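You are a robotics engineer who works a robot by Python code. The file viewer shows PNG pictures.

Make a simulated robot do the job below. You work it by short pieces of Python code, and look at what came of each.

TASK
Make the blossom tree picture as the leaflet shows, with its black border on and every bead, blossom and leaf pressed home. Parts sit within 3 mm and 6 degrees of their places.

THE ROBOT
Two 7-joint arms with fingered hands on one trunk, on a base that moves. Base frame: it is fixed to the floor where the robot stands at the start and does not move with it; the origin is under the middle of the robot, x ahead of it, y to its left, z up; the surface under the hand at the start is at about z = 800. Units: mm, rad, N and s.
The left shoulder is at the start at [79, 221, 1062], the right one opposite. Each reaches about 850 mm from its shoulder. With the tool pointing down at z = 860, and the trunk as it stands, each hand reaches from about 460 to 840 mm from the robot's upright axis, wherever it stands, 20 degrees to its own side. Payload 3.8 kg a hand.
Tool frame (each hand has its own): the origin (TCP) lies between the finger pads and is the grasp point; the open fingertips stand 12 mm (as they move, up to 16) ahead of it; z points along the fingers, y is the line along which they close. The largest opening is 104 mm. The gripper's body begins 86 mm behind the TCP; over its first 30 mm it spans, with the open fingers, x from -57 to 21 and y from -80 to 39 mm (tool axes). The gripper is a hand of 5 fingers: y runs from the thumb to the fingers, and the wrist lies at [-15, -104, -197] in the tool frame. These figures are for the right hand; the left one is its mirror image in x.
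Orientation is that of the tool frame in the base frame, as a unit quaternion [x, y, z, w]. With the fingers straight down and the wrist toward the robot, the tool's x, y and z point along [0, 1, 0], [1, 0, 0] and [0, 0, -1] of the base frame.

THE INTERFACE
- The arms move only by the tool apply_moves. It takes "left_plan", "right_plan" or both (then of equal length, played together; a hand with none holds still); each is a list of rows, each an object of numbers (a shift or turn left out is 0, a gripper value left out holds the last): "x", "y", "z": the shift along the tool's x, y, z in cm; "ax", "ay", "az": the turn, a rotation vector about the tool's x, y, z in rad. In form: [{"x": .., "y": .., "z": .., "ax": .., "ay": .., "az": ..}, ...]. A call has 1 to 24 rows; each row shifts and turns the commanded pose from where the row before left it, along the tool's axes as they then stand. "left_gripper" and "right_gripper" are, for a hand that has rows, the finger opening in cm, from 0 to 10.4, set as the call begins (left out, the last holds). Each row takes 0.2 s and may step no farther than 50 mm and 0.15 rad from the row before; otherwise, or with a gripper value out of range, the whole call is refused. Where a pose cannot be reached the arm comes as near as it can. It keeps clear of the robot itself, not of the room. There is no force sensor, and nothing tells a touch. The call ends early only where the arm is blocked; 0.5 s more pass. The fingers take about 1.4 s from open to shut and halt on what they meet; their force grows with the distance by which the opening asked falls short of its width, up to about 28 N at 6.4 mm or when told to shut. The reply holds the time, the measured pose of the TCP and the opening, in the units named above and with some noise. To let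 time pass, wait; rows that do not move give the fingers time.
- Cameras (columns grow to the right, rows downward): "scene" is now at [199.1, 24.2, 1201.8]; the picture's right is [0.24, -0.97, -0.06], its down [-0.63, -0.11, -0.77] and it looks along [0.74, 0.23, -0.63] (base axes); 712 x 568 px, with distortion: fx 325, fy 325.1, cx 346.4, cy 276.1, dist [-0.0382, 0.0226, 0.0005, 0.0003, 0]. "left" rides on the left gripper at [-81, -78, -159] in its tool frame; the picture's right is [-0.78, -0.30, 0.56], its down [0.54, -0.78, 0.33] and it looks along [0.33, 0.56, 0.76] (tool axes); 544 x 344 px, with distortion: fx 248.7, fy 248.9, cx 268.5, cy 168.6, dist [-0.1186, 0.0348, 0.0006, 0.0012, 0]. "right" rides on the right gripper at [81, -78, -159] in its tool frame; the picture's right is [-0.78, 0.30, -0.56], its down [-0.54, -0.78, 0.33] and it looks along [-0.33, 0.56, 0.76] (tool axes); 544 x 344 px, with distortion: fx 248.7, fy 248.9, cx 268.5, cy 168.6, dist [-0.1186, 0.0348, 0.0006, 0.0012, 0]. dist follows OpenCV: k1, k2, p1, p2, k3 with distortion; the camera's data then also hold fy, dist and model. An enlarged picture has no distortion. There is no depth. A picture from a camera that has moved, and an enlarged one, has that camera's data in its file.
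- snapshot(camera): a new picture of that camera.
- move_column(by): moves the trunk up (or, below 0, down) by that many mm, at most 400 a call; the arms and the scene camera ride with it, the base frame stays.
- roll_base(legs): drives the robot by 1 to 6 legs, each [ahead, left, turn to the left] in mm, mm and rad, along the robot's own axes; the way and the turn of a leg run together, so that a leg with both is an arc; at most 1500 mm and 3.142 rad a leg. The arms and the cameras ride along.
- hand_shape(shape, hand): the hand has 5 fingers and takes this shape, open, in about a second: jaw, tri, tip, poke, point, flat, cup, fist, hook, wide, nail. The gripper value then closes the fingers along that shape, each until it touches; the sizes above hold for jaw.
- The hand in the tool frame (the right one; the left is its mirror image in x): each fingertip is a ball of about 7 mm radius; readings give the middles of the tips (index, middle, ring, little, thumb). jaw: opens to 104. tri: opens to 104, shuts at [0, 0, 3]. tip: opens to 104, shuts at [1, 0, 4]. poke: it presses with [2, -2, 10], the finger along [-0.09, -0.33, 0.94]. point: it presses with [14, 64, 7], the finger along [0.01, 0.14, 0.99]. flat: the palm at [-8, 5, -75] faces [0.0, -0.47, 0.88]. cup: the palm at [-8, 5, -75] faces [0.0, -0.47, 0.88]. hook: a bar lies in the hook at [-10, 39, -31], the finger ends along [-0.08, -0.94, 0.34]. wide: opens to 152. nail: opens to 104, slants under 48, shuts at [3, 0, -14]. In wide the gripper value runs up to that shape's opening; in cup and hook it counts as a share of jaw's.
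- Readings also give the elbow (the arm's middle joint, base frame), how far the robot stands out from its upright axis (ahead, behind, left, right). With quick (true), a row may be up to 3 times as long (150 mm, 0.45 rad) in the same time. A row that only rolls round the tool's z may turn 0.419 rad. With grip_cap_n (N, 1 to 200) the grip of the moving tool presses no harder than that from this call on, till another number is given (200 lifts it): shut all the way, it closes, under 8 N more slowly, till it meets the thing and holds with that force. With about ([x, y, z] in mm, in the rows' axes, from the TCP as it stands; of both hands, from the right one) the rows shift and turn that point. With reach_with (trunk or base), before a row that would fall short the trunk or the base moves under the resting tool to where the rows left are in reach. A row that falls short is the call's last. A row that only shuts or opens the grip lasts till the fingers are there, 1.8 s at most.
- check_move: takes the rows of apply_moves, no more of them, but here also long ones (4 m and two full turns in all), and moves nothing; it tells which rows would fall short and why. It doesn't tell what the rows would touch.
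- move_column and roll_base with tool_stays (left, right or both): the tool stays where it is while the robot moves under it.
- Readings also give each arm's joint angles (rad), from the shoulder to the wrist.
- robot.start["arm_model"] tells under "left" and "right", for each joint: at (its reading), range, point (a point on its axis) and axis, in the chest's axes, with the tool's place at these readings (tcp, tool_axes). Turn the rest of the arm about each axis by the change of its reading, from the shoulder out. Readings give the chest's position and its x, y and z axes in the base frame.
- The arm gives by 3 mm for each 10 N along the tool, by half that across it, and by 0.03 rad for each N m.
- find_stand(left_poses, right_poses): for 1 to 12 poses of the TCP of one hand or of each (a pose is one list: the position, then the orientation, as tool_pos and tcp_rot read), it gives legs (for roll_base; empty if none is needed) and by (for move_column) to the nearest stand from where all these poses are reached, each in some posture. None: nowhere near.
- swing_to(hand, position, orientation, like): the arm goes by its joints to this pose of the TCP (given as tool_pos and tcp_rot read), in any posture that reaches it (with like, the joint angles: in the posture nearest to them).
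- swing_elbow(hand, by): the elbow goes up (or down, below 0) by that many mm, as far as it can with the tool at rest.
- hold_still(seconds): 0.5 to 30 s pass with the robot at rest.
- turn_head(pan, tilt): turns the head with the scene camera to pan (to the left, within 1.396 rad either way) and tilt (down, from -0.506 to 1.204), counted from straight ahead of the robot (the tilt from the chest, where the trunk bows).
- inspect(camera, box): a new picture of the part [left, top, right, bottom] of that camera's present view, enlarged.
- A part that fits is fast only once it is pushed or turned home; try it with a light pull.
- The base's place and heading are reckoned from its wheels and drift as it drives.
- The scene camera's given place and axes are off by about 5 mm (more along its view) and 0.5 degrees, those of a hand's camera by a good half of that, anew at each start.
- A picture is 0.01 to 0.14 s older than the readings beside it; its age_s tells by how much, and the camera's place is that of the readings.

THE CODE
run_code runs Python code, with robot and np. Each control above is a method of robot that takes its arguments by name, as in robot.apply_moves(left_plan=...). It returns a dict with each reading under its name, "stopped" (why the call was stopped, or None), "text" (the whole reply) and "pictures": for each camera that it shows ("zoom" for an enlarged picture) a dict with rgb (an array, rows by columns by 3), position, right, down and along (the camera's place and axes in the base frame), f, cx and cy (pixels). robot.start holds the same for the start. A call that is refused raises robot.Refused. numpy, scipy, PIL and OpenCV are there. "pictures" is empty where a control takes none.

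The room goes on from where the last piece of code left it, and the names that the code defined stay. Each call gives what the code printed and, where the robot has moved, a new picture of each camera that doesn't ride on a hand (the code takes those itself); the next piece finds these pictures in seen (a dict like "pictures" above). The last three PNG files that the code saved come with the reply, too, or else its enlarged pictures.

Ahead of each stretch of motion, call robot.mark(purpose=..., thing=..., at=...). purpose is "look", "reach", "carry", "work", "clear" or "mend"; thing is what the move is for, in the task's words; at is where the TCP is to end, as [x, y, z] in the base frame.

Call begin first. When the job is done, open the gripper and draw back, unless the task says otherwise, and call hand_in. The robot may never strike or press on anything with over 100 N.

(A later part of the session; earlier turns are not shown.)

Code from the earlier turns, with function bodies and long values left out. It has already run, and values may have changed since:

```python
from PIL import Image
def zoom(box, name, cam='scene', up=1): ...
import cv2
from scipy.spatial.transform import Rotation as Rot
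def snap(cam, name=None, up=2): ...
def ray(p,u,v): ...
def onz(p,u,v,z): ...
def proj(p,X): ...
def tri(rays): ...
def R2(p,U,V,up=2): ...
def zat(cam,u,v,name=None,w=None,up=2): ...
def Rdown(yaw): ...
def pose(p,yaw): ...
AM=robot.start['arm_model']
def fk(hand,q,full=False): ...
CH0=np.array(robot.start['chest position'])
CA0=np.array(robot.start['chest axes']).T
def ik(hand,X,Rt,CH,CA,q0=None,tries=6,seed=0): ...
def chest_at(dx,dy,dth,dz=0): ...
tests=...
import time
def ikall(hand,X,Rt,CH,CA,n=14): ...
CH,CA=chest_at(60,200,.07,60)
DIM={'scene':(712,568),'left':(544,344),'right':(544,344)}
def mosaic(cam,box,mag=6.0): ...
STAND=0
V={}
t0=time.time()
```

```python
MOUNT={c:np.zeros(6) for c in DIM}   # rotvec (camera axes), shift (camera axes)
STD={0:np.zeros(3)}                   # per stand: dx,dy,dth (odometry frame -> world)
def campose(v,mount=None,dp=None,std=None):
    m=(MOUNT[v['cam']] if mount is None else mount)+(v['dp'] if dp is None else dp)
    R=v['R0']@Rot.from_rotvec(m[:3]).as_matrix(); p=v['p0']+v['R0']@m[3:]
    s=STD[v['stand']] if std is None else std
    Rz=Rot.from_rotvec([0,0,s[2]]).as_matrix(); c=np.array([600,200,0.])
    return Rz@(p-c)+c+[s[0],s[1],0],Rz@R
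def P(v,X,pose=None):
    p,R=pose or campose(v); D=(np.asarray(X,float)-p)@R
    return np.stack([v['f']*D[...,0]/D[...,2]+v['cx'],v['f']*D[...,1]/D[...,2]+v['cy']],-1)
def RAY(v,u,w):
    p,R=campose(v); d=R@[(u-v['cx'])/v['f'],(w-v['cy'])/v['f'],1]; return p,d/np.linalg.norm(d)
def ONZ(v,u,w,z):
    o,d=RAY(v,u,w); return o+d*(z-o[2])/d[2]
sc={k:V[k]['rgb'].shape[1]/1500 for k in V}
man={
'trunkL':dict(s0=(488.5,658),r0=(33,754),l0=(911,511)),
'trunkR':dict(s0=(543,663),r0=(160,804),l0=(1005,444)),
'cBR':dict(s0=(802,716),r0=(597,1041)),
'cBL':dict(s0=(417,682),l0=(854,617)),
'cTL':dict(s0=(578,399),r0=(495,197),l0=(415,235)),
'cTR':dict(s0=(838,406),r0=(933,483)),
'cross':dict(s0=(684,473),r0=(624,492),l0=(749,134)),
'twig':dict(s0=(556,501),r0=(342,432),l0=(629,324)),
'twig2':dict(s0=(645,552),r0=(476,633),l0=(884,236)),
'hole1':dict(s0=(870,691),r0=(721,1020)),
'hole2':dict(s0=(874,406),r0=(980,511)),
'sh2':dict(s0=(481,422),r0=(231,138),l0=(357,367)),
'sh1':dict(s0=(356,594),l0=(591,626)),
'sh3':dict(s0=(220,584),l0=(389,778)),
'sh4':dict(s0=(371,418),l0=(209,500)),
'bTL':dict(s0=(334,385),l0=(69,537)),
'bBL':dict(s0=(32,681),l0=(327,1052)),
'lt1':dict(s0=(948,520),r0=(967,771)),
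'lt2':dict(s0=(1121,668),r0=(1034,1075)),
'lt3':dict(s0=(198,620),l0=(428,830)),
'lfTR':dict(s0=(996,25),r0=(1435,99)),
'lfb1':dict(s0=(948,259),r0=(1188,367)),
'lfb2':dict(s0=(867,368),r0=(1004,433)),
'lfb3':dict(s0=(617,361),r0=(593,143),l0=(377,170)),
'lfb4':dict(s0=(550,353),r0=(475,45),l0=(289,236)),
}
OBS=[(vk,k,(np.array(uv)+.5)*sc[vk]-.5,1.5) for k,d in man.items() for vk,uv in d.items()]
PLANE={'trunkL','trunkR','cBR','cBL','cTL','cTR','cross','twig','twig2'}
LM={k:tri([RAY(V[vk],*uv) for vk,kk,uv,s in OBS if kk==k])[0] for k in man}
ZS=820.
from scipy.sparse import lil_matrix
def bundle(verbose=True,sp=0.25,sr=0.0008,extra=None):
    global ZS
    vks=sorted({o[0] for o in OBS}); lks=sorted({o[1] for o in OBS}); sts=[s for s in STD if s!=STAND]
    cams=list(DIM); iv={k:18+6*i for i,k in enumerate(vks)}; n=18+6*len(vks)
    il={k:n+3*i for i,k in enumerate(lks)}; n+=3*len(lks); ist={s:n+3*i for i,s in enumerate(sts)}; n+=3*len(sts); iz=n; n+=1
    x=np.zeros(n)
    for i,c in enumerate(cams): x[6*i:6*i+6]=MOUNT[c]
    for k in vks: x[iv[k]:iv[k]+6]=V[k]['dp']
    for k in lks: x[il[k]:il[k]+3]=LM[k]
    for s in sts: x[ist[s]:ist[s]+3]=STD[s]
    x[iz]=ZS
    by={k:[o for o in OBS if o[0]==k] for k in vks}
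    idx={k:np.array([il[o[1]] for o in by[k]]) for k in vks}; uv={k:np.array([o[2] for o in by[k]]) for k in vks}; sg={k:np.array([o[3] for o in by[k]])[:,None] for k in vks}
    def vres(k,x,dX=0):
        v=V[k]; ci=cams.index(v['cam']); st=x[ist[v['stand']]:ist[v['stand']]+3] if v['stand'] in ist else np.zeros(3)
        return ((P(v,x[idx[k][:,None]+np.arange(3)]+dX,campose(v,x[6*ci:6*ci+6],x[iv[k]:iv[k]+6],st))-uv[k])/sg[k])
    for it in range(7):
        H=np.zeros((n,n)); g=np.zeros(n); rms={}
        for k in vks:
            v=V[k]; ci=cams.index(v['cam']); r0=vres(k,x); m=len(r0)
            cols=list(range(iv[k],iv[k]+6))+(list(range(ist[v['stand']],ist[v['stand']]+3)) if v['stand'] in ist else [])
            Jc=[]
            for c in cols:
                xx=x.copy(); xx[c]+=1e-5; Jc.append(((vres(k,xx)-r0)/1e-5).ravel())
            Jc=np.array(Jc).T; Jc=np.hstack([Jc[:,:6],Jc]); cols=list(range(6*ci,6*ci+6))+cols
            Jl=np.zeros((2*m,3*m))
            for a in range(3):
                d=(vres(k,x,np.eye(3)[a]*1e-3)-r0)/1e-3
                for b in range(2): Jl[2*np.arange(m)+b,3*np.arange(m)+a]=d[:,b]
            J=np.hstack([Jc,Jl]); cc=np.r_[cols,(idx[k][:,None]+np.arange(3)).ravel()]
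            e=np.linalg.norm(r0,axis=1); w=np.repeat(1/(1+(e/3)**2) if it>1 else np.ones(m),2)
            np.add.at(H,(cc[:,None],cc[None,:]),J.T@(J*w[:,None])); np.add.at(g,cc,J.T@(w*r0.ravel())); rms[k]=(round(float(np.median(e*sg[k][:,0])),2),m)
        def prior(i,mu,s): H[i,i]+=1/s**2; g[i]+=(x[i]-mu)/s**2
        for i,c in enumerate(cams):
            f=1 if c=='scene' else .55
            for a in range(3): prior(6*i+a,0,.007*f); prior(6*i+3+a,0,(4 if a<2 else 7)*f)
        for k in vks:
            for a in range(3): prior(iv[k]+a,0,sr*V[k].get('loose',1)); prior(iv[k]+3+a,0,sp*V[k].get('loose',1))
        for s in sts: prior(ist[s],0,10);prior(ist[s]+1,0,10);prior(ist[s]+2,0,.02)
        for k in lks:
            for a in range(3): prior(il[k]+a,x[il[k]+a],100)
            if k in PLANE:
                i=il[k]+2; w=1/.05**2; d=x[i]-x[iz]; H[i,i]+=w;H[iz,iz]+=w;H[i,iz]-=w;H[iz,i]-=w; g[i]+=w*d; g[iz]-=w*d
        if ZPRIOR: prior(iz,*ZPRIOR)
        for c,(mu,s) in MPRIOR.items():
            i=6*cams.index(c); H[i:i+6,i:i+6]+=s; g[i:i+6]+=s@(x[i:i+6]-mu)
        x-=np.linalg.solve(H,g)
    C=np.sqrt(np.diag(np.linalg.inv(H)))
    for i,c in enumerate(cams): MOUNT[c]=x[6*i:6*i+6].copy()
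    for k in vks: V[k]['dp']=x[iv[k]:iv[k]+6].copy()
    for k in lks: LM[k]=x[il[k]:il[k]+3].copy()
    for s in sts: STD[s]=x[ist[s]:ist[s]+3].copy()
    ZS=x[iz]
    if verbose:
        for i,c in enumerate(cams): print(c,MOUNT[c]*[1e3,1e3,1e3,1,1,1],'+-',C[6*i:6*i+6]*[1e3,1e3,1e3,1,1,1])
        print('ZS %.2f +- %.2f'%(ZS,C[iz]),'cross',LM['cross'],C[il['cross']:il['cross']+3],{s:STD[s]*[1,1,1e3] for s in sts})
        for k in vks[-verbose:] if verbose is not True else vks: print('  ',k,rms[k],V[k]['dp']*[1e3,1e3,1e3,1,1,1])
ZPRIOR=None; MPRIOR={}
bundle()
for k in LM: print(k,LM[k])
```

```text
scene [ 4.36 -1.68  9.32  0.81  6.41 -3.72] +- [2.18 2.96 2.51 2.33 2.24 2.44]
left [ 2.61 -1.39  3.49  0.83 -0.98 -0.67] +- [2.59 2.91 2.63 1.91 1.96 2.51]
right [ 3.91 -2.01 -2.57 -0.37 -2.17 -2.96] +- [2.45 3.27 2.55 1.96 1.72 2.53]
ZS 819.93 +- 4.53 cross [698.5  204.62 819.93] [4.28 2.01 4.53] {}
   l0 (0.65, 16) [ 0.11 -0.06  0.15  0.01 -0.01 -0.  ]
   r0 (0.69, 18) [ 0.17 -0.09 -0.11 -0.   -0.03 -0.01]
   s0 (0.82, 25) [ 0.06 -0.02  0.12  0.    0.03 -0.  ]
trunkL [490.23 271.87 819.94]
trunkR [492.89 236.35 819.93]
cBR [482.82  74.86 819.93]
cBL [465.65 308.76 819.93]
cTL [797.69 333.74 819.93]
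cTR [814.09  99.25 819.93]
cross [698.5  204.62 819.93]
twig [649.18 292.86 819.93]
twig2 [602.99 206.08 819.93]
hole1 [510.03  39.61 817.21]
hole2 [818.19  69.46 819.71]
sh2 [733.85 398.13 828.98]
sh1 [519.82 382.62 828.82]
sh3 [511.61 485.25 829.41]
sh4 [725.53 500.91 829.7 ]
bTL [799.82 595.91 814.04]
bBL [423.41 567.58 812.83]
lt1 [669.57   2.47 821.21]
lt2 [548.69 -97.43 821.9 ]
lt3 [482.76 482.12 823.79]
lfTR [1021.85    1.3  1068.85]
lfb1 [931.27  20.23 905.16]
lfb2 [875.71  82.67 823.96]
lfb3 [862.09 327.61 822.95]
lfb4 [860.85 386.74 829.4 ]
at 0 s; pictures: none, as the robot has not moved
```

```python
def T(**kw):
    return tri([RAY(V[k],*((np.array(uv)+.5)*sc[k]-.5)) for k,uv in kw.items()])
parts=dict(
 beadA=T(s0=(970,402),r0=(1098,583)),beadB=T(s0=(985,467),r0=(1055,708)),beadC=T(s0=(298,599),l0=(520,703)),beadD=T(s0=(244,476),l0=(177,688)),
 Y1=T(s0=(998,641),r0=(919,1002)),Y2=T(s0=(1126,550),r0=(1132,911)),Y3=T(s0=(143,587),l0=(296,865)),
 B1=T(s0=(1123,616),r0=(1075,1008)),B2=T(s0=(1061,433),r0=(1169,693)),B3=T(s0=(523,391),r0=(371,116),l0=(343,295)),
 P1=T(s0=(321,536),l0=(405,632)),P2=T(s0=(374,484),l0=(358,539)),P3=T(s0=(211,517),l0=(231,747)),
 pTL=T(s0=(583,391),r0=(502,198),l0=(431,208)),pTR=T(s0=(826,397),r0=(917,470)),pBR=T(s0=(784,684),r0=(591,1000)),pBL=T(s0=(429,653),l0=(856,561)))
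for k,(X,e) in parts.items(): print(k,X,np.round(e,2))
print(ONZ(V['s0'],1287*sc['s0'],775*sc['s0'],817),ONZ(V['s0'],1202*sc['s0'],437*sc['s0'],817))
def ortho(v,c,z,half=(30,30),res=0.15,ang=0.):
    # picture up = direction ang in base; right = ang-90deg
    a=np.array([np.cos(ang),np.sin(ang),0]); b=np.array([np.sin(ang),-np.cos(ang),0])
    nx=int(round(half[0]/res)); ny=int(round(half[1]/res))
    I,J=np.mgrid[-ny:ny+1,-nx:nx+1]
    X=np.array([c[0],c[1],z])+(-I*res)[...,None]*a+(J*res)[...,None]*b
    uv=P(v,X).astype(np.float32)
    return cv2.remap(v['rgb'],uv[...,0],uv[...,1],cv2.INTER_CUBIC)
Image.fromarray(ortho(V['s0'],[635,200],816,(430,220),0.55,0.075)).save('a.png')
# leaflet
im=V['s0']['rgb']; s=sc['s0']
crop=im[int(245*s):int(380*s),int(855*s):int(960*s)]
Image.fromarray(crop).resize((crop.shape[1]*4,crop.shape[0]*4),Image.LANCZOS).save('b.png'); print(int(855*s),int(245*s))
```

```text
beadA [819.44  -8.74 828.8 ] [0.14 0.14]
beadB [727.97 -21.27 828.32] [0.1 0.1]
beadC [509.68 422.38 826.48] [0.85 0.85]
beadD [631.32 562.14 826.81] [0.72 0.72]
Y1 [552.07 -29.64 827.76] [0.08 0.08]
Y2 [ 647.33 -109.62  827.99] [0.13 0.13]
Y3 [500.39 540.91 828.49] [0.09 0.09]
B1 [ 585.49 -101.21  827.69] [0.09 0.09]
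B2 [783.48 -78.05 827.59] [0.01 0.01]
B3 [787.56 382.14 828.88] [0.78 0.73 0.44]
P1 [573.27 447.61 827.13] [0.24 0.24]
P2 [637.81 443.76 827.18] [0.43 0.43]
P3 [575.84 546.47 829.95] [0.43 0.43]
pTL [787.95 322.97 834.23] [0.44 0.5  0.21]
pTR [802.56 108.51 834.86] [0.08 0.08]
pBR [492.78  85.86 833.48] [0.5 0.5]
pBL [475.84 300.13 835.78] [0.51 0.51]
[ 494.88 -170.4   817.  ] [ 809.16 -184.87  817.  ]
1998 572
at 0 s; pictures: a.png, b.png
```

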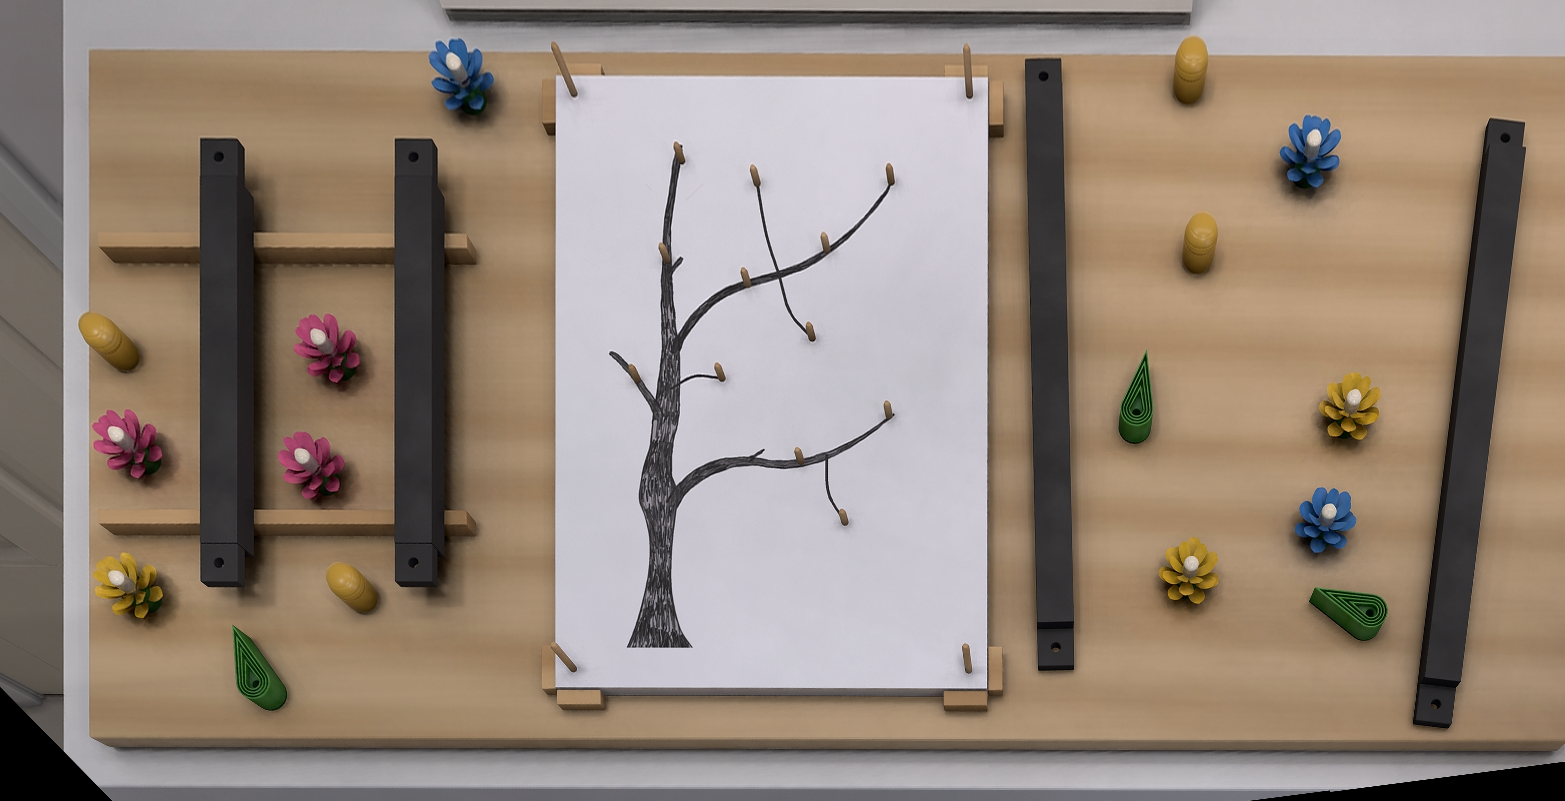

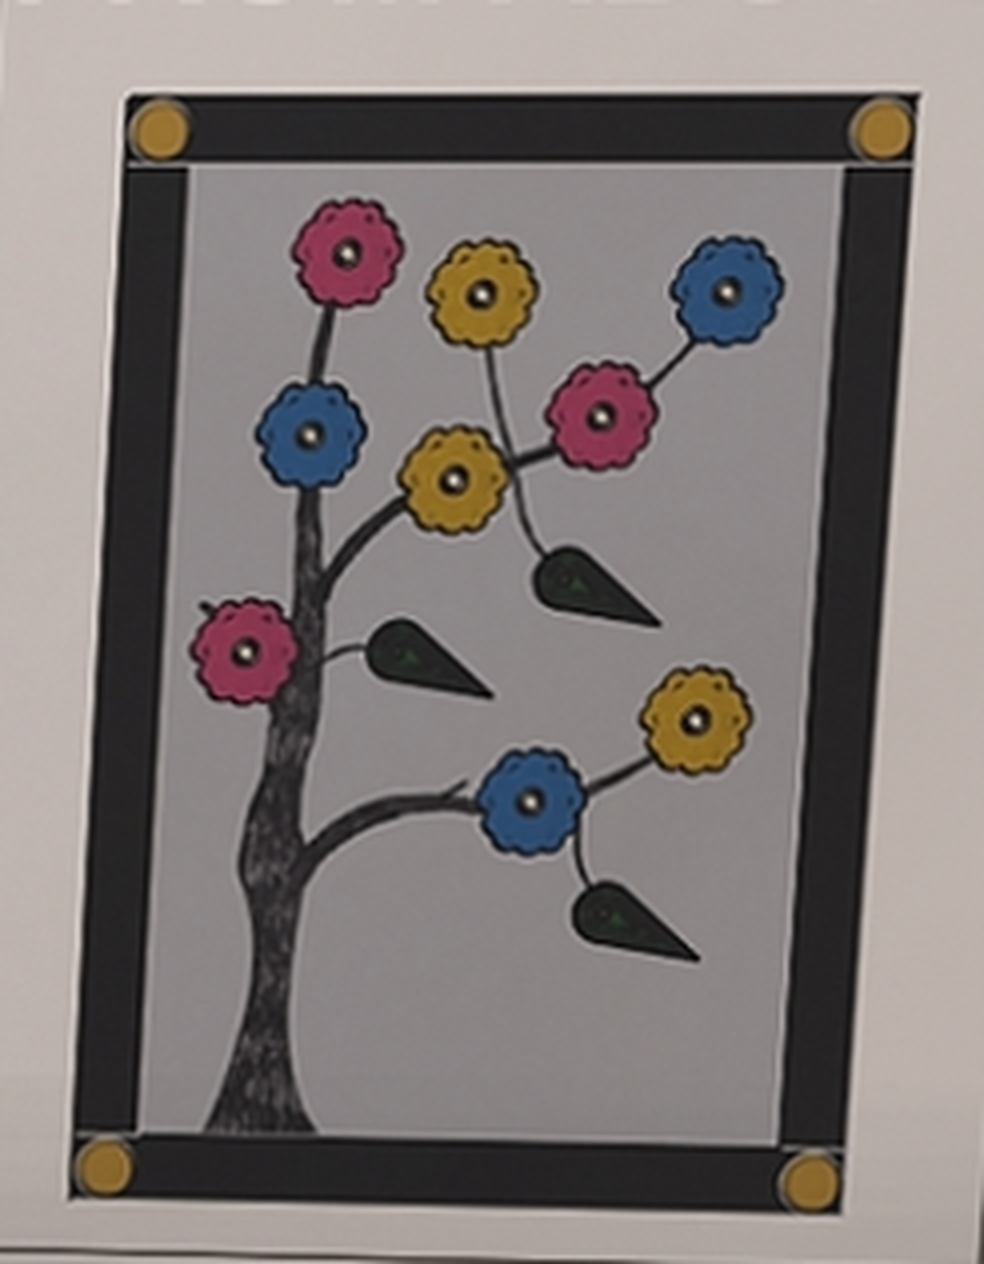

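```python
QS=np.array([1.2,0.7,-1.05,1.4,1.4,-1.4,-0.3])
tests=[('right',[664,54,823],1.67),('right',[652,-178,823],1.53),('right',[648,97,830],1.646),('right',[632,311,830],1.646),
('right',[819,-9,823],0.3),('right',[802,108,835],0.4),('right',[493,86,835],0.9),('right',[783,-78,823],0.3),('right',[750,270,830],0.7),('right',[540,-120,823],0.0),('right',[560,160,830],1.2),
('left',[627,390,826],-1.495),('left',[618,493,826],-1.495),('left',[795,216,830],0.075),('left',[484,193,830],0.075),('left',[631,562,823],-0.3),('left',[788,323,835],-0.3),('left',[476,300,835],-0.8),('left',[500,541,823],-0.3),('left',[787,382,823],-0.3),('left',[460,470,823],-1.2)]
for st in [(20,160,.075,0),(40,160,.075,0),(40,160,.075,60),(60,160,.075,60),(60,160,.075,120)]:
    CH,CA=chest_at(*st)
    print(st,np.array([ik(h,X,Rdown(y),CH,CA,q0=QS,tries=1)[0] for h,X,y in tests]))
```

```text
(20, 160, 0.075, 0) [ 0.53  0.38  0.59  0.38  0.58  0.61  0.29  0.93  0.31  0.3   0.73  0.53  0.43 -0.11  0.38  0.95  0.55  0.3   0.49  0.54  0.58]
(40, 160, 0.075, 0) [0.56 0.41 0.62 0.46 0.82 0.71 0.21 0.94 0.43 0.23 0.64 0.56 0.45 0.35 0.31 0.96 0.69 0.23 0.42 0.77 0.5 ]
(40, 160, 0.075, 60) [0.61 0.47 0.67 0.43 0.74 0.68 0.26 1.02 0.4  0.28 0.68 0.61 0.51 0.29 0.36 1.02 0.65 0.27 0.47 0.71 0.55]
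(60, 160, 0.075, 60) [0.64 0.49 0.69 0.49 0.92 0.76 0.19 1.03 0.48 0.21 0.6  0.63 0.53 0.43 0.3  0.93 0.75 0.2  0.41 0.83 0.48]
(60, 160, 0.075, 120) [0.68 0.54 0.74 0.45 0.81 0.71 0.27 1.06 0.42 0.3  0.68 0.68 0.58 0.35 0.36 1.02 0.69 0.28 0.49 0.76 0.57]
at 0 s; pictures: none, as the robot has not moved
```

```python
LAST={}
def rd(r,show=True):
    LAST.update({k:v for k,v in r.items() if k not in('pictures',)})
    if r.get('stopped'): print('STOPPED:',r['stopped'])
    if show: print(r['text'])
    return r
robot.mark(purpose='reach',thing='long black border strip',at=[545,188,1134])
r=rd(robot.roll_base(legs=[[56,158,0.075]]))
r=rd(robot.turn_head(pan=0.0,tilt=0.55))
```

```text
clock: 1.9
left_tool_pos: [363.7, 673.5, 1066.2]
left_tcp_rot: [0.683, 0.73, -0.002, 0.0]
left_width: 103.6
left_shape: jaw
left_fingertips: [[-6.1, 59.0, 2.9], [10.5, 59.8, 4.4], [28.5, 59.9, 0.5], [43.1, 57.2, -19.2], [0.8, -58.8, 2.6]]
left_joint angles: [0.143, 1.18, 1.145, 2.019, 1.454, -2.009, 0.098]
left_elbow: [102.1, 668.0, 975.7]
right_tool_pos: [547.2, 189.7, 1133.4]
right_tcp_rot: [0.682, 0.731, -0.002, 0.0]
right_width: 103.9
right_shape: jaw
right_fingertips: [[6.0, 58.6, 2.9], [-10.8, 58.9, 4.0], [-27.7, 58.6, 1.0], [-42.5, 57.5, -19.5], [0.4, -58.6, 2.3]]
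right_joint angles: [2.066, 0.337, -1.033, 1.688, -1.925, 1.986, -1.969]
right_elbow: [422.4, -106.3, 1144.8]
trunk travel left (down, up): [-150.0, 306.0]
robot x, y, heading: [48.7, 164.5, 0.07]
stands out: [572.0, 373.0, 561.0, 364.0]
chest position: [93.6, 166.4, 1072.3]
chest axes: [[0.9676, 0.0665, -0.2437], [-0.069, 0.9976, -0.0018], [0.243, 0.0185, 0.9699]]
head pan, tilt: [0.255, 0.45]
clock: 3.0
left_tool_pos: [362.1, 670.2, 1067.3]
left_tcp_rot: [0.683, 0.73, -0.001, 0.0]
left_width: 103.6
left_shape: jaw
left_fingertips: [[-6.1, 59.0, 2.9], [10.5, 59.8, 4.4], [28.5, 59.9, 0.5], [43.1, 57.2, -19.2], [0.8, -58.8, 2.6]]
left_joint angles: [0.143, 1.18, 1.145, 2.019, 1.454, -2.009, 0.098]
left_elbow: [101.1, 669.4, 975.0]
right_tool_pos: [546.6, 186.9, 1134.4]
right_tcp_rot: [0.682, 0.731, 0.0, -0.002]
right_width: 103.9
right_shape: jaw
right_fingertips: [[6.0, 58.6, 2.9], [-10.8, 58.9, 4.0], [-27.7, 58.6, 1.0], [-42.5, 57.5, -19.5], [0.4, -58.6, 2.3]]
right_joint angles: [2.066, 0.337, -1.033, 1.688, -1.925, 1.986, -1.969]
right_elbow: [424.0, -107.1, 1146.8]
trunk travel left (down, up): [-150.0, 306.0]
robot x, y, heading: [54.2, 160.2, 0.069]
stands out: [572.0, 372.0, 559.0, 366.0]
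chest position: [91.6, 164.5, 1071.3]
chest axes: [[0.9677, 0.0666, -0.243], [-0.0687, 0.9976, -0.0001], [0.2424, 0.0168, 0.97]]
head pan, tilt: [0.0, 0.548]
at 3 s; pictures: scene
```

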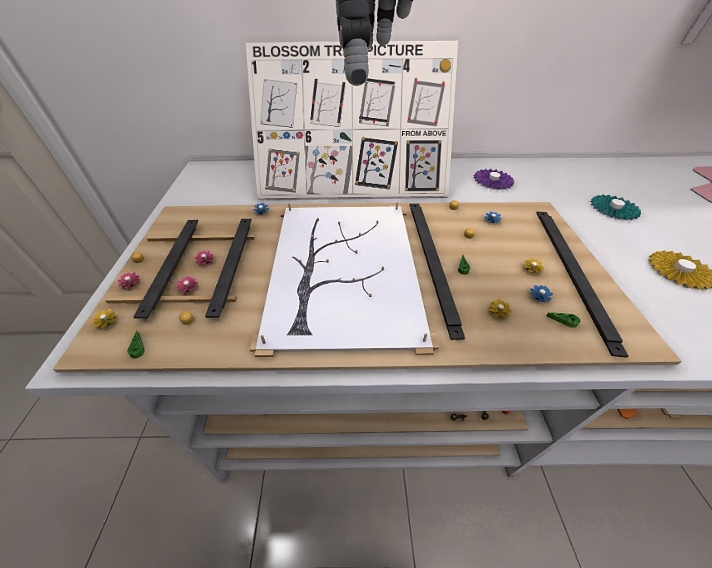

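```python
STAND=1; STD[1]=np.zeros(3)
V['s1']=mosaic('scene',[50,120,690,380])
pr=snap('right','b.png'); pl=snap('left','c.png')
im=Image.fromarray(V['s1']['rgb']); sc['s1']=im.width/1500; im.thumbnail((1500,1500)); im.save('a.png')
```

```text
at 3 s; pictures: b.png, c.png, a.png
```

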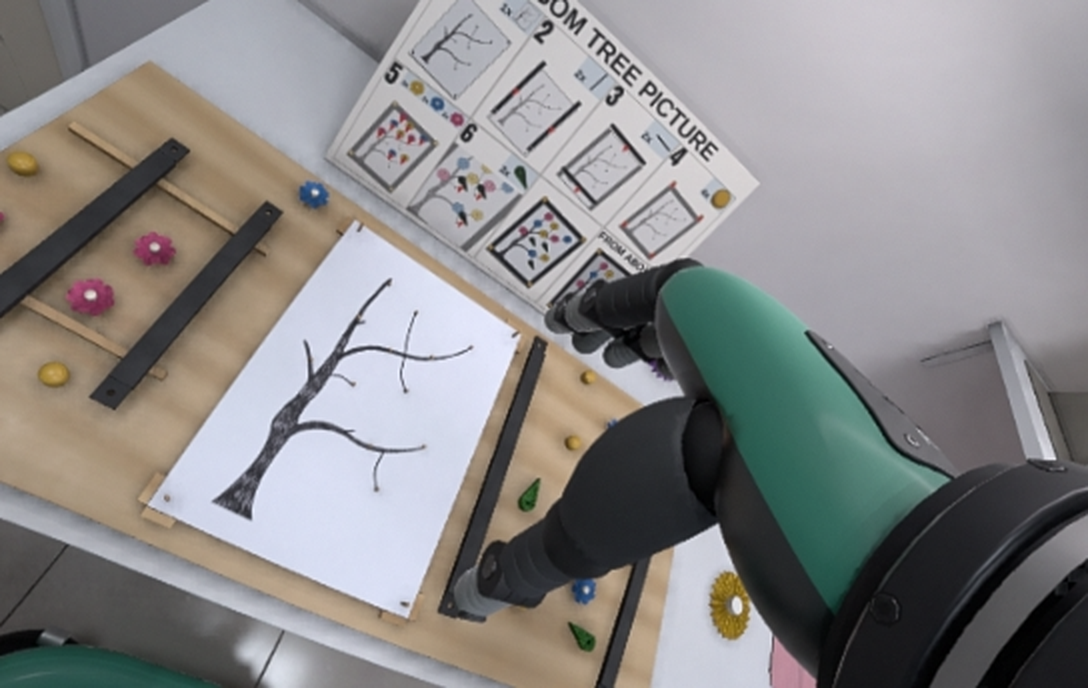

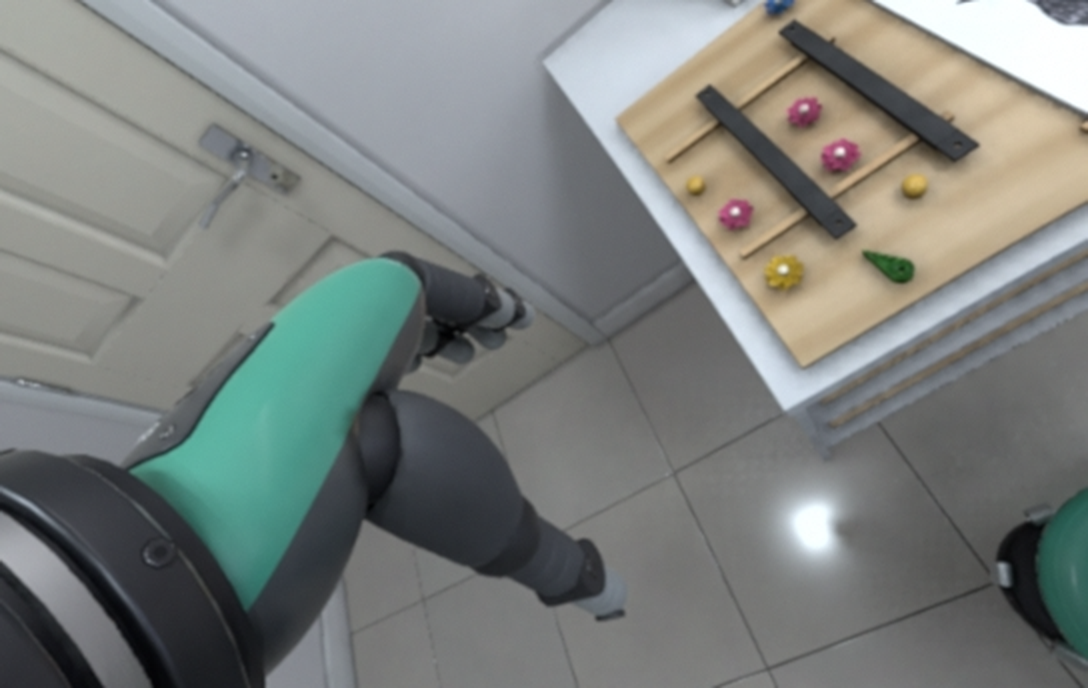

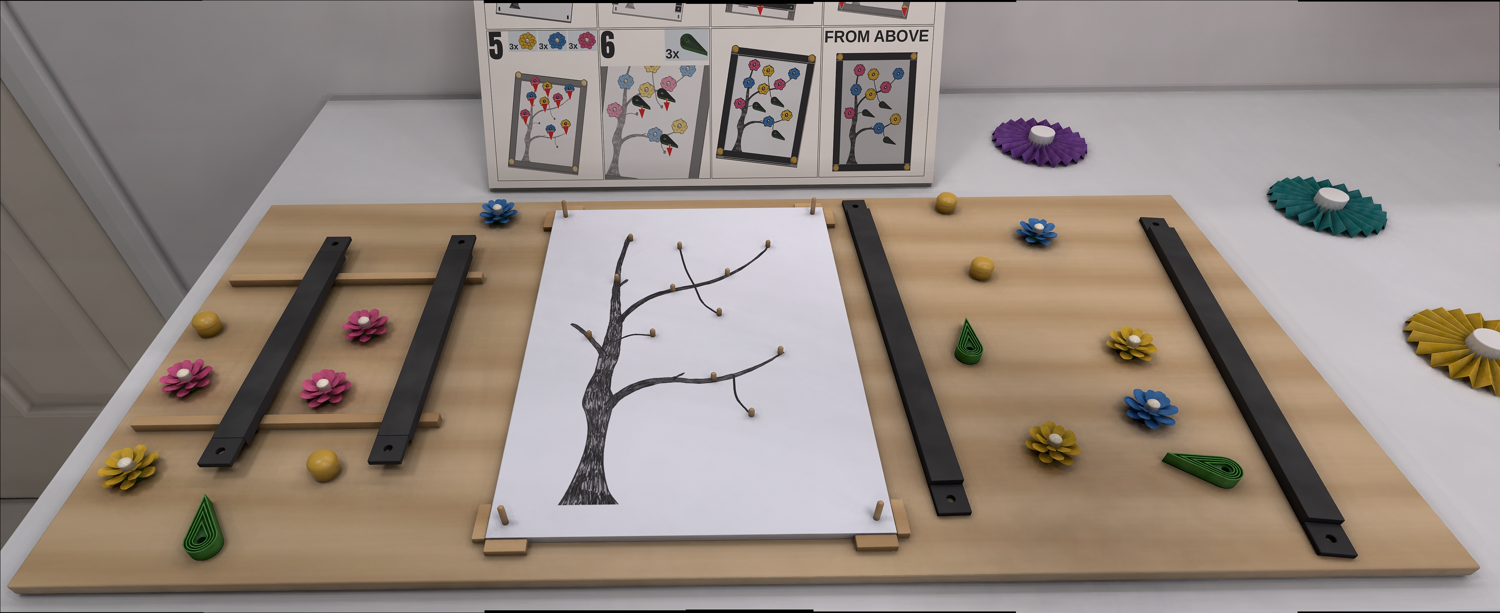

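```python
V['r1']=mosaic('right',[0,0,380,330]); V['l1']=mosaic('left',[300,0,544,190])
for k,n in (('r1','a.png'),('l1','b.png')):
    im=Image.fromarray(V[k]['rgb']); sc[k]=im.width/1500; im=im.resize((1500,int(im.height/sc[k])),Image.LANCZOS); im.save(n)
```

```text
at 3 s; pictures: a.png, b.png
```

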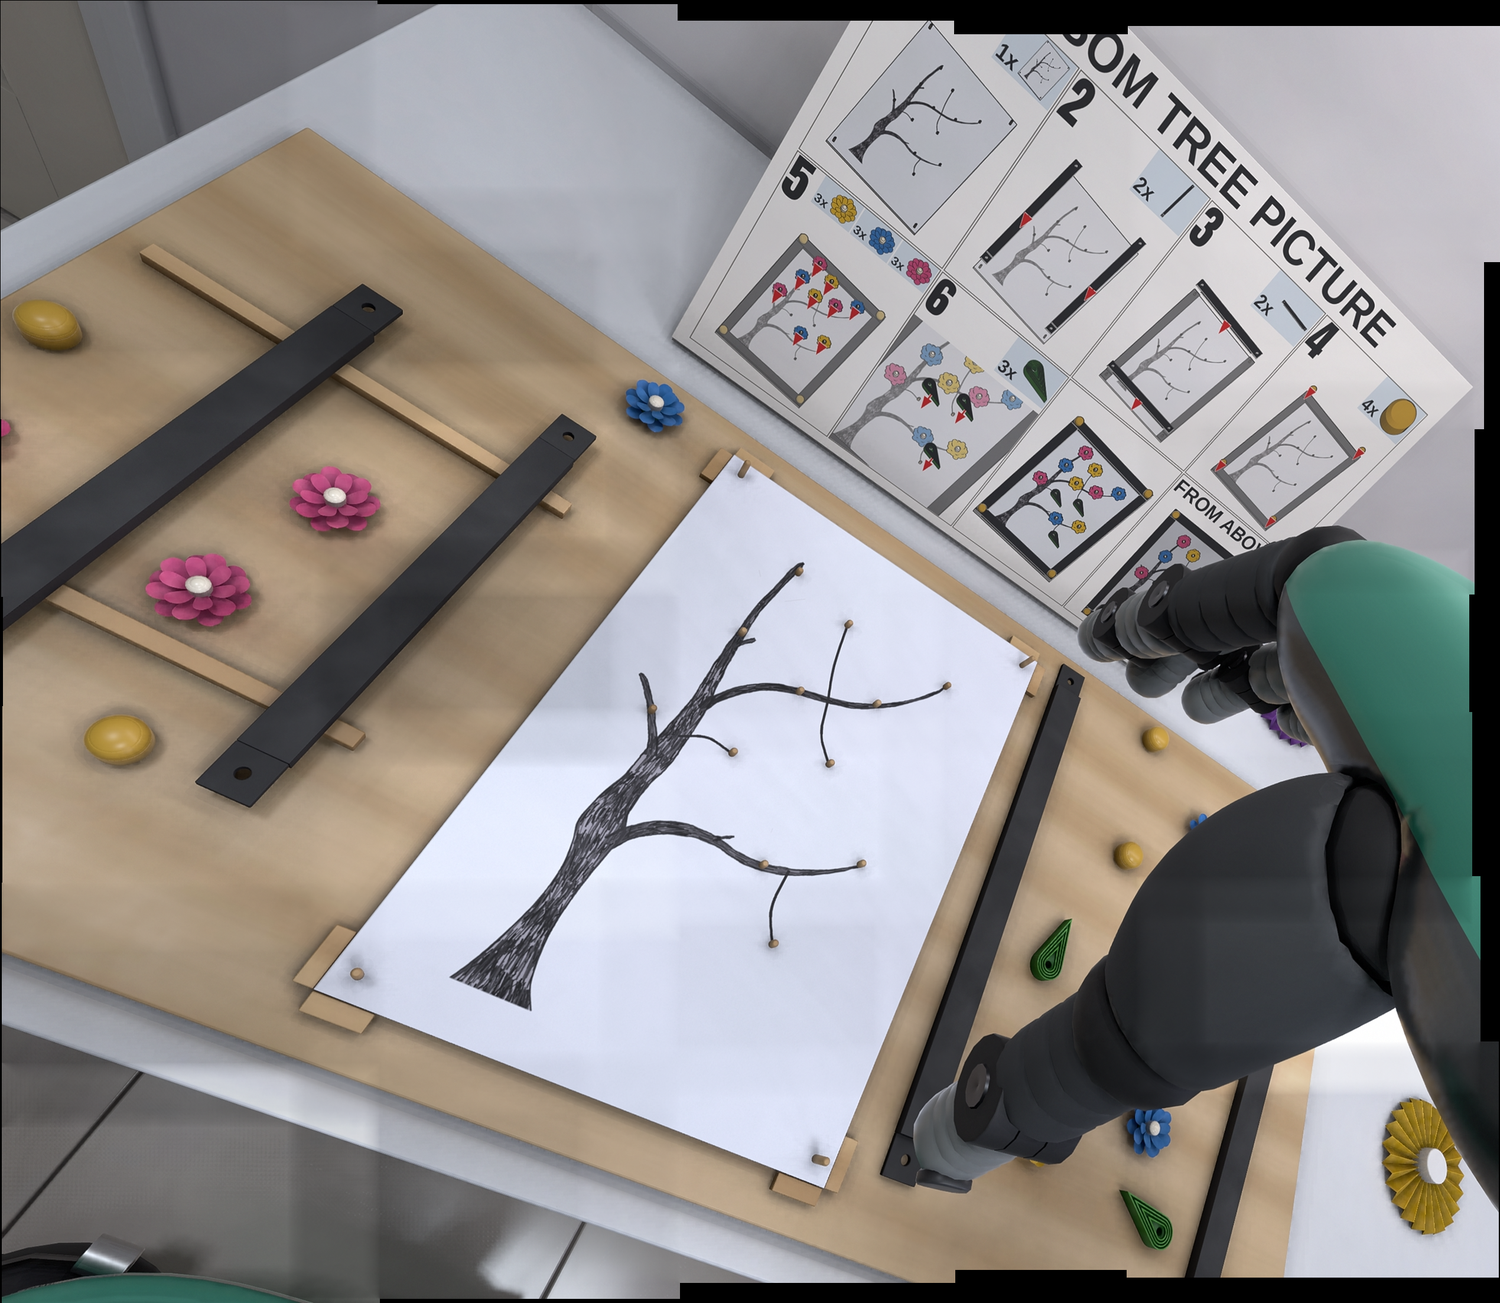

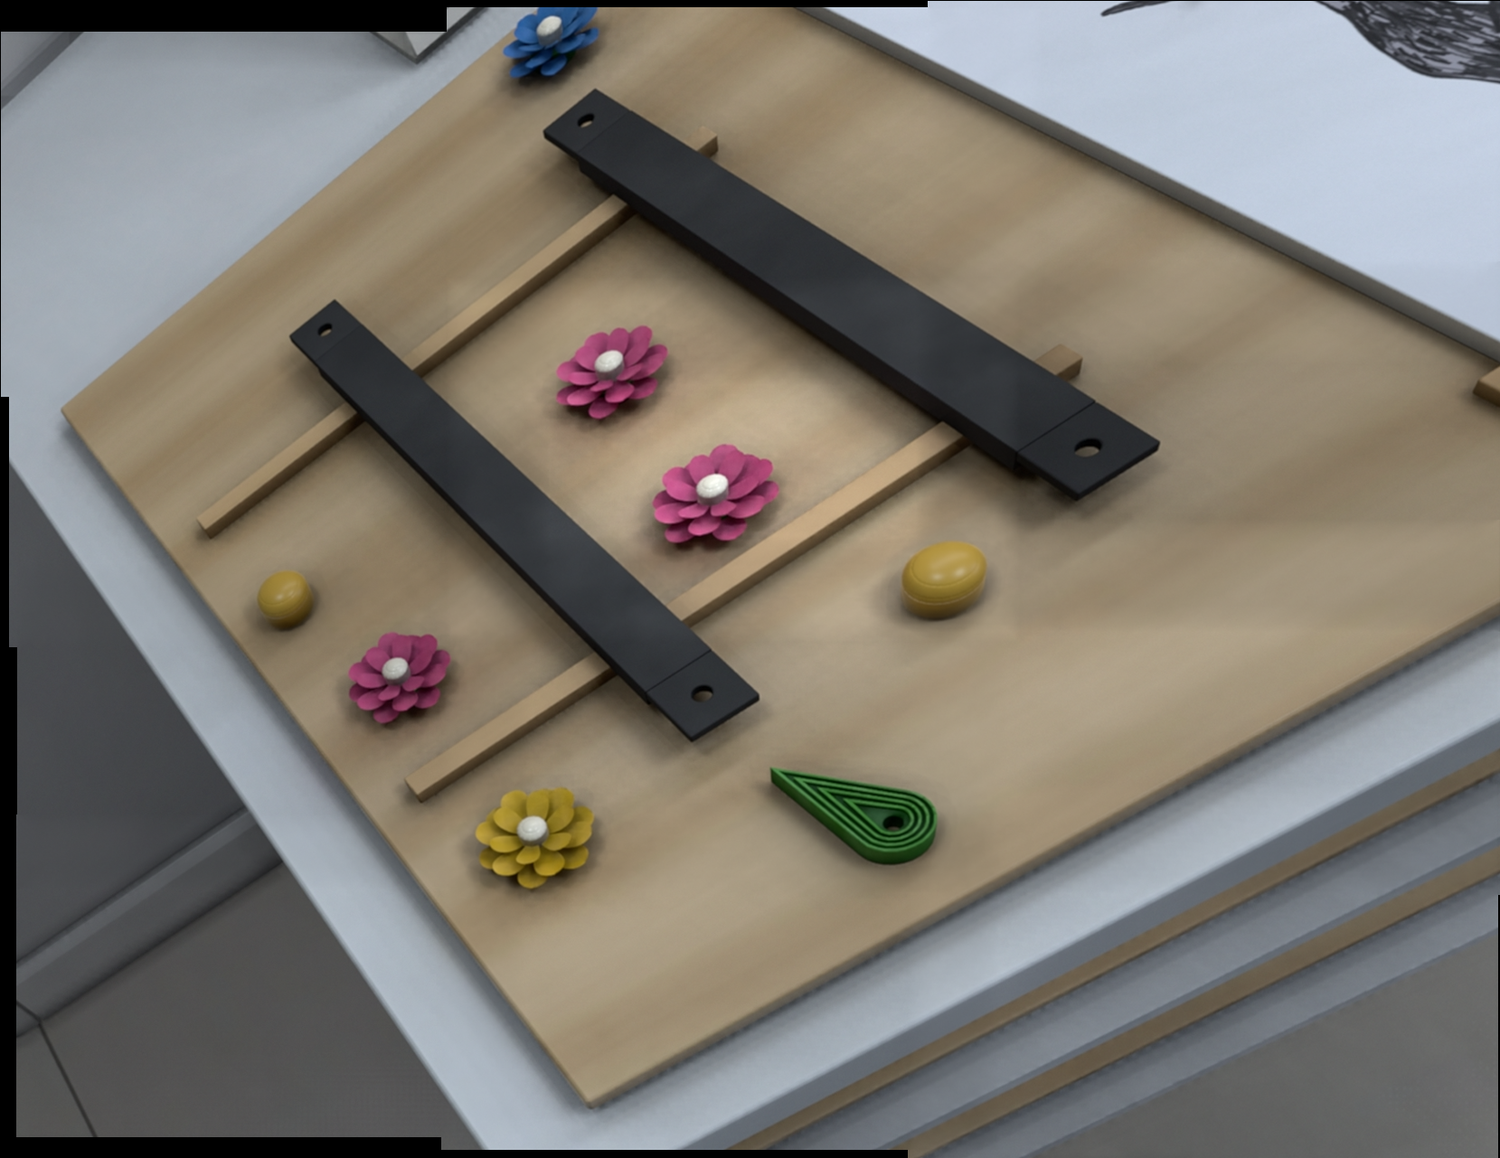

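```python
man2={
'trunkL':dict(s1=(558,504),r1=(450,977)),
'trunkR':dict(s1=(618,504),r1=(531,1010)),
'cBR':dict(s1=(896,533),r1=(824,1188)),
'cBL':dict(s1=(485,538),r1=(314,989)),
'cTL':dict(s1=(555,210),r1=(734,455)),
'cTR':dict(s1=(823,208),r1=(1039,661)),
'cross':dict(s1=(695,286),r1=(828,698)),
'twig':dict(s1=(571,323),r1=(641,673),l1=(1102,14)),
'twig2':dict(s1=(684,373),r1=(734,837)),
'hole1':dict(s1=(951,498),r1=(905,1160)),
'hole2':dict(s1=(855,205),r1=(1070,681)),
'sh2':dict(s1=(462,241),r1=(568,436),l1=(586,120)),
'sh1':dict(s1=(388,449),r1=(242,773),l1=(1088,447)),
'sh3':dict(s1=(220,451),l1=(702,693)),
'sh4':dict(s1=(337,243),r1=(368,307),l1=(325,328)),
'bTL':dict(s1=(272,205),r1=(307,128),l1=(62,410)),
'bBL':dict(s1=(8,587),l1=(591,1102)),
'lt1':dict(s1=(966,318),r1=(1070,919)),
'lt2':dict(s1=(1167,452),r1=(1124,1191)),
'lt3':dict(s1=(205,494),l1=(771,768)),
'lfTR':dict(r1=(1473,386)),
'lfb1':dict(s1=(913,57)),
'lfb2':dict(s1=(836,168),r1=(1087,611)),
'lfb3':dict(s1=(577,169),r1=(800,399)),
'lfb4':dict(s1=(512,162),r1=(722,329)),
}
OBS+=[(vk,k,(np.array(uv)+.5)*sc[vk]-.5,1.5) for k,d in man2.items() for vk,uv in d.items()]
bundle()
def planepatch(v,X,a,b,half,res,pose=None):
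    n=int(round(half/res)); I,J=np.mgrid[-n:n+1,-n:n+1]
    G=X+(-I*res)[...,None]*a+(J*res)[...,None]*b
    p,R=pose or campose(v)
    if (X-p)@R[:,2]<30: return None
    uv=P(v,G,(p,R)).astype(np.float32); H,W=v['rgb'].shape[:2]
    if uv[...,0].min()<1 or uv[...,1].min()<1 or uv[...,0].max()>W-2 or uv[...,1].max()>H-2: return None
    if 'gray' not in v: v['gray']=cv2.cvtColor(v['rgb'],cv2.COLOR_RGB2GRAY)
    step=max(np.linalg.norm(uv[n,n+1]-uv[n,n]),np.linalg.norm(uv[n+1,n]-uv[n,n]))
    g=v['gray']
    if step>1.3:
        x0,y0=np.maximum(uv.reshape(-1,2).min(0).astype(int)-8,0); x1,y1=uv.reshape(-1,2).max(0).astype(int)+9
        g=cv2.GaussianBlur(g[y0:y1,x0:x1],(0,0),step*0.4); uv=uv-np.float32([x0,y0])
    return cv2.GaussianBlur(cv2.remap(g.astype(np.float32),uv[...,0],uv[...,1],cv2.INTER_CUBIC),(0,0),1.0)
def ncc(big,tpl):
    m=cv2.matchTemplate(big,tpl,cv2.TM_CCOEFF_NORMED); i,j=np.unravel_index(m.argmax(),m.shape); s=m[i,j]
    if i in(0,m.shape[0]-1) or j in (0,m.shape[1]-1): return 0,0,0
    w=m[i-1:i+2,j-1:j+2]; g=np.array([(w[2,1]-w[0,1])/2,(w[1,2]-w[1,0])/2])
    Hh=np.array([[w[2,1]-2*w[1,1]+w[0,1],(w[2,2]-w[2,0]-w[0,2]+w[0,0])/4],[0,w[1,2]-2*w[1,1]+w[1,0]]]);Hh[1,0]=Hh[0,1]
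    try: d=-np.linalg.solve(Hh,g)
    except: return 0,0,0
    if np.abs(d).max()>1.5: return 0,0,0
    return s,i+d[0]-(m.shape[0]-1)/2,j+d[1]-(m.shape[1]-1)/2
PATCH={}  # name: (ref view, a, b, half)
EX,EY=np.array([1.,0,0]),np.array([0,-1.,0])
def addpatch(name,vk,X,a=EX,b=EY,half=6,plane=False):
    LM[name]=np.array(X,float); PATCH[name]=(vk,a,b,half,P(V[vk],X)); OBS.append((vk,name,P(V[vk],X),0.6))
    if plane: PLANE.add(name)
def match(vk,search=3.,thr=0.85,res=0.25,names=None):
    global OBS
    v=V[vk]; out=[]
    for k,(rk,a,b,half,uvr) in PATCH.items():
        if rk==vk or (names is not None and k not in names): continue
        nrm=np.cross(a,b); o,d=RAY(V[rk],*uvr); Xr=o+d*((LM[k]-o)@nrm)/(d@nrm)
        big=planepatch(v,LM[k],a,b,half+search,res)
        if big is None: continue
        tpl=planepatch(V[rk],Xr,a,b,half,res)
        if tpl is None: continue
        s,di,dj=ncc(big,tpl)
        if s>thr:
            X=LM[k]-di*res*a+dj*res*b; uv=P(v,X); pxmm=np.linalg.norm(P(v,X+b)-uv)
            out.append((vk,k,uv,max(0.5,0.12*pxmm)))
    OBS=[o for o in OBS if not(o[0]==vk and o[1] in PATCH and PATCH[o[1]][0]!=vk and (names is None or o[1] in names))]+out
    return len(out)
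# sheet patches from r1
pegpx=dict(a=(799,571),b=(848,623),c=(947,686),d=(742,632),e=(800,690),f=(877,704),g=(652,709),h=(733,751),i=(829,763),j=(764,863),k=(861,863),l=(773,943))
PEG0={k:ONZ(V['r1'],*((np.array(uv)+.5)*sc['r1']-.5),ZS+4) for k,uv in pegpx.items()}
c0=np.array([640,204.]); res=0.3
im=cv2.cvtColor(ortho(V['r1'],c0,ZS,(110,150),res),cv2.COLOR_RGB2GRAY); ny,nx=(np.array(im.shape)-1)//2
mask=np.zeros_like(im); mask[70:-40,70:-70]=255
for X in PEG0.values(): cv2.circle(mask,(int(nx-(X[1]-c0[1])/res),int(ny-(X[0]-c0[0])/res)),int(12/res),0,-1)
cs=cv2.goodFeaturesToTrack(cv2.GaussianBlur(im,(0,0),1.2),40,0.05,int(9/res),mask=mask,blockSize=15)[:,0]
for n,(u,w) in enumerate(cs): addpatch('t%d'%n,'r1',[c0[0]-(w-ny)*res,c0[1]-(u-nx)*res,ZS],plane=True)
# leaflet patches from s0
Lp=np.array([LM[k] for k in('lfTR','lfb1','lfb2','lfb3','lfb4')]); Lc=Lp.mean(0); Ln=np.linalg.svd(Lp-Lc)[2][2]; Ln*=-np.sign(Ln[0])
Lb=np.cross([0,0,1.],Ln); Lb/=np.linalg.norm(Lb); La=np.cross(Ln,Lb); print(Ln,La,Lb)
g=cv2.cvtColor(V['s0']['rgb'],cv2.COLOR_RGB2GRAY); mask=np.zeros_like(g); s=sc['s0']; mask[int(60*s):int(370*s),int(545*s):int(955*s)]=255
cs=cv2.goodFeaturesToTrack(cv2.GaussianBlur(g,(0,0),1.5),60,0.05,70,mask=mask,blockSize=15)[:,0]
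for n,(u,w) in enumerate(cs):
    o,d=RAY(V['s0'],u,w); addpatch('f%d'%n,'s0',o+d*((Lc-o)@Ln)/(d@Ln),La,Lb,half=10)
print({k:match(k,search=4) for k in V}); bundle()
```

```text
scene [ 3.87 -2.41  8.66  1.58  5.78 -3.09] +- [1.59 2.23 2.03 1.67 1.79 1.96]
left [ 4.44 -1.9   2.32  1.38 -1.04  0.28] +- [2.04 2.24 2.21 1.75 1.72 2.24]
right [ 2.83 -0.07 -4.21 -0.47 -2.75 -3.16] +- [1.99 2.05 2.12 1.7  1.55 2.07]
ZS 820.54 +- 3.57 cross [699.04 206.53 820.54] [3.11 1.84 3.57] {0: array([0.31, 2.46, 0.24])}
   l0 (0.99, 16) [ 0.02  0.94  0.26  0.17 -0.01 -0.06]
   l1 (0.54, 8) [ 0.17 -1.03 -0.16 -0.15 -0.    0.06]
   r0 (0.67, 18) [ 0.84 -0.27  0.19 -0.08 -0.15 -0.08]
   r1 (0.85, 21) [-0.72  0.26 -0.37  0.08  0.12  0.06]
   s0 (1.35, 25) [ 0.17  0.25  0.34  0.01 -0.08 -0.05]
   s1 (1.44, 24) [-0.12 -0.28 -0.23 -0.01  0.1   0.04]
[-0.86 -0.07  0.5 ] [0.5  0.04 0.87] [ 0.08 -1.    0.  ]
{'s0': 24, 'r0': 53, 'l0': 29, 's1': 51, 'r1': 52, 'l1': 1}
scene [ 2.56 -2.56  8.27  2.23  6.47 -2.89] +- [0.95 1.96 1.8  1.4  1.61 1.72]
left [ 1.96 -0.78  3.81  1.25 -1.27  0.37] +- [1.66 1.44 1.99 1.65 1.59 2.08]
right [ 2.03 -1.09 -5.46 -0.39 -2.59 -2.54] +- [1.56 1.35 1.93 1.57 1.43 1.78]
ZS 818.99 +- 3.14 cross [698.69 206.07 818.99] [2.67 1.65 3.14] {0: array([0.43, 2.2 , 0.63])}
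   l0 (0.19, 45) [-0.11  1.21  0.23  0.22 -0.05 -0.06]
   l1 (0.61, 9) [ 0.2  -1.24 -0.07 -0.21  0.03  0.06]
   r0 (0.13, 71) [ 0.38 -0.02  0.08 -0.1  -0.18 -0.18]
   r1 (0.11, 97) [-0.3  -0.02 -0.31  0.09  0.15  0.17]
   s0 (0.12, 109) [ 0.09  0.2   0.12  0.02 -0.11 -0.04]
   s1 (0.1, 75) [-0.06 -0.24 -0.01 -0.01  0.14  0.04]
at 3 s; pictures: none, as the robot has not moved
```

```python
def crop(v,X,half=15,size=300,curves=(),pose=None,gamma=1.0):
    # virtual camera looking at X, upright, half = mm at that distance
    p,R=pose or campose(v); X=np.asarray(X,float); d=X-p; L=np.linalg.norm(d); d/=L
    rgt=np.cross(d,[0,0,1.]); rgt/=np.linalg.norm(rgt); dn=np.cross(d,rgt); s=2*half/size
    I,J=np.mgrid[0:size,0:size]; c=(size-1)/2
    G=X+((J-c)*s)[...,None]*rgt+((I-c)*s)[...,None]*dn
    uv=P(v,G,(p,R)).astype(np.float32)
    im=cv2.remap(v['rgb'],uv[...,0],uv[...,1],cv2.INTER_CUBIC)
    if gamma!=1: im=(255*(im/255.)**gamma).astype(np.uint8)
    def pj(C):
        D=np.asarray(C,float)-p; k=L/(D@d); return np.stack([(D@rgt)*k/s+c,(D@dn)*k/s+c],-1)
    for n,C in enumerate(curves):
        col=(255,0,0)
        if isinstance(C,tuple): C,col=C
        cv2.polylines(im,[np.round(pj(C)*16).astype(np.int32)],False,col,1,cv2.LINE_AA,4)
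    return im,pj,G
def circ(c,r,z=None,n=48):
    t=np.linspace(0,2*np.pi,n+1); return np.c_[c[0]+r*np.cos(t),c[1]+r*np.sin(t),np.full(n+1,c[2] if z is None else z)]
def grid(rows,name='a.png'):
    w=max(len(r) for r in rows); z=np.zeros_like(rows[0][0])
    Image.fromarray(np.vstack([np.hstack(list(r)+[z]*(w-len(r))) for r in rows])).save(name)
PEG0={k:ONZ(V['r1'],*((np.array(uv)+.5)*sc['r1']-.5),ZS+4) for k,uv in pegpx.items()}
for k,uv in dict(TL=(744,469),TR=(1026,662),BR=(821,1160),BL=(357,973)).items(): PEG0[k]=ONZ(V['r1'],*((np.array(uv)+.5)*sc['r1']-.5),ZS+8)
vs=['s0','s1','r0','r1','l0']
grid([[crop(V[v],PEG0[k],12,280)[0] for v in vs] for k in('BR','BL','TL','l','c')],'a.png')
def T2(**kw): return tri([RAY(V[k],*((np.array(uv)+.5)*sc[k]-.5)) for k,uv in kw.items()])[0]
PT=dict(
 beadA=T2(s0=(970,407),r0=(1096,585),s1=(946,202),r1=(1156,739)),beadB=T2(s0=(985,473),r0=(1053,709),s1=(981,268),r1=(1128,855)),beadC=T2(s0=(300,604),l0=(522,705),s1=(323,465),r1=(119,739),l1=(944,579)),beadD=T2(s0=(246,481),l0=(180,689),s1=(207,323),r1=(47,325),l1=(285,599)),
 Y1=T2(s0=(998,643),r0=(919,1002),s1=(1055,440)),Y2=T2(s0=(1126,553),r0=(1131,912),s1=(1134,341)),Y3=T2(s0=(144,589),l0=(297,866),s1=(125,464),l1=(532,829)),
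 B1=T2(s0=(1123,619),r0=(1074,1008),s1=(1153,405),r1=(1154,1128)),B2=T2(s0=(1061,435),r0=(1168,694),s1=(1039,227)),B3=T2(s0=(523,393),r0=(371,118),l0=(344,297),s1=(497,208),r1=(656,403)),
 P1=T2(s0=(322,538),l0=(406,633),s1=(323,384),r1=(198,585),l1=(713,487)),P2=T2(s0=(374,486),l0=(359,540),s1=(364,321),r1=(334,495),l1=(609,363)),P3=T2(s0=(212,519),l0=(232,748),s1=(184,374),l1=(396,669)))
for k in PT: print(k,PT[k])
grid([[crop(V[v],PT[k]-[0,0,4*(k[0]!='b')],24,300)[0] for v in ['s0','s1','r1','l0','l1']] for k in('beadC','beadD','P1','P2','B3')],'b.png')
```

```text
beadA [824.65  -7.98 820.53]
beadB [733.17 -20.77 818.84]
beadC [510.18 423.68 820.6 ]
beadD [632.13 563.75 820.79]
Y1 [553.43 -28.94 824.31]
Y2 [ 649.21 -109.38  823.43]
Y3 [500.37 542.1  825.37]
B1 [ 587.14 -100.77  823.75]
B2 [785.15 -77.05 824.29]
B3 [787.31 383.79 825.7 ]
P1 [573.05 448.59 824.76]
P2 [636.97 444.95 824.96]
P3 [576.2  547.74 826.13]
at 3 s; pictures: a.png, b.png
```

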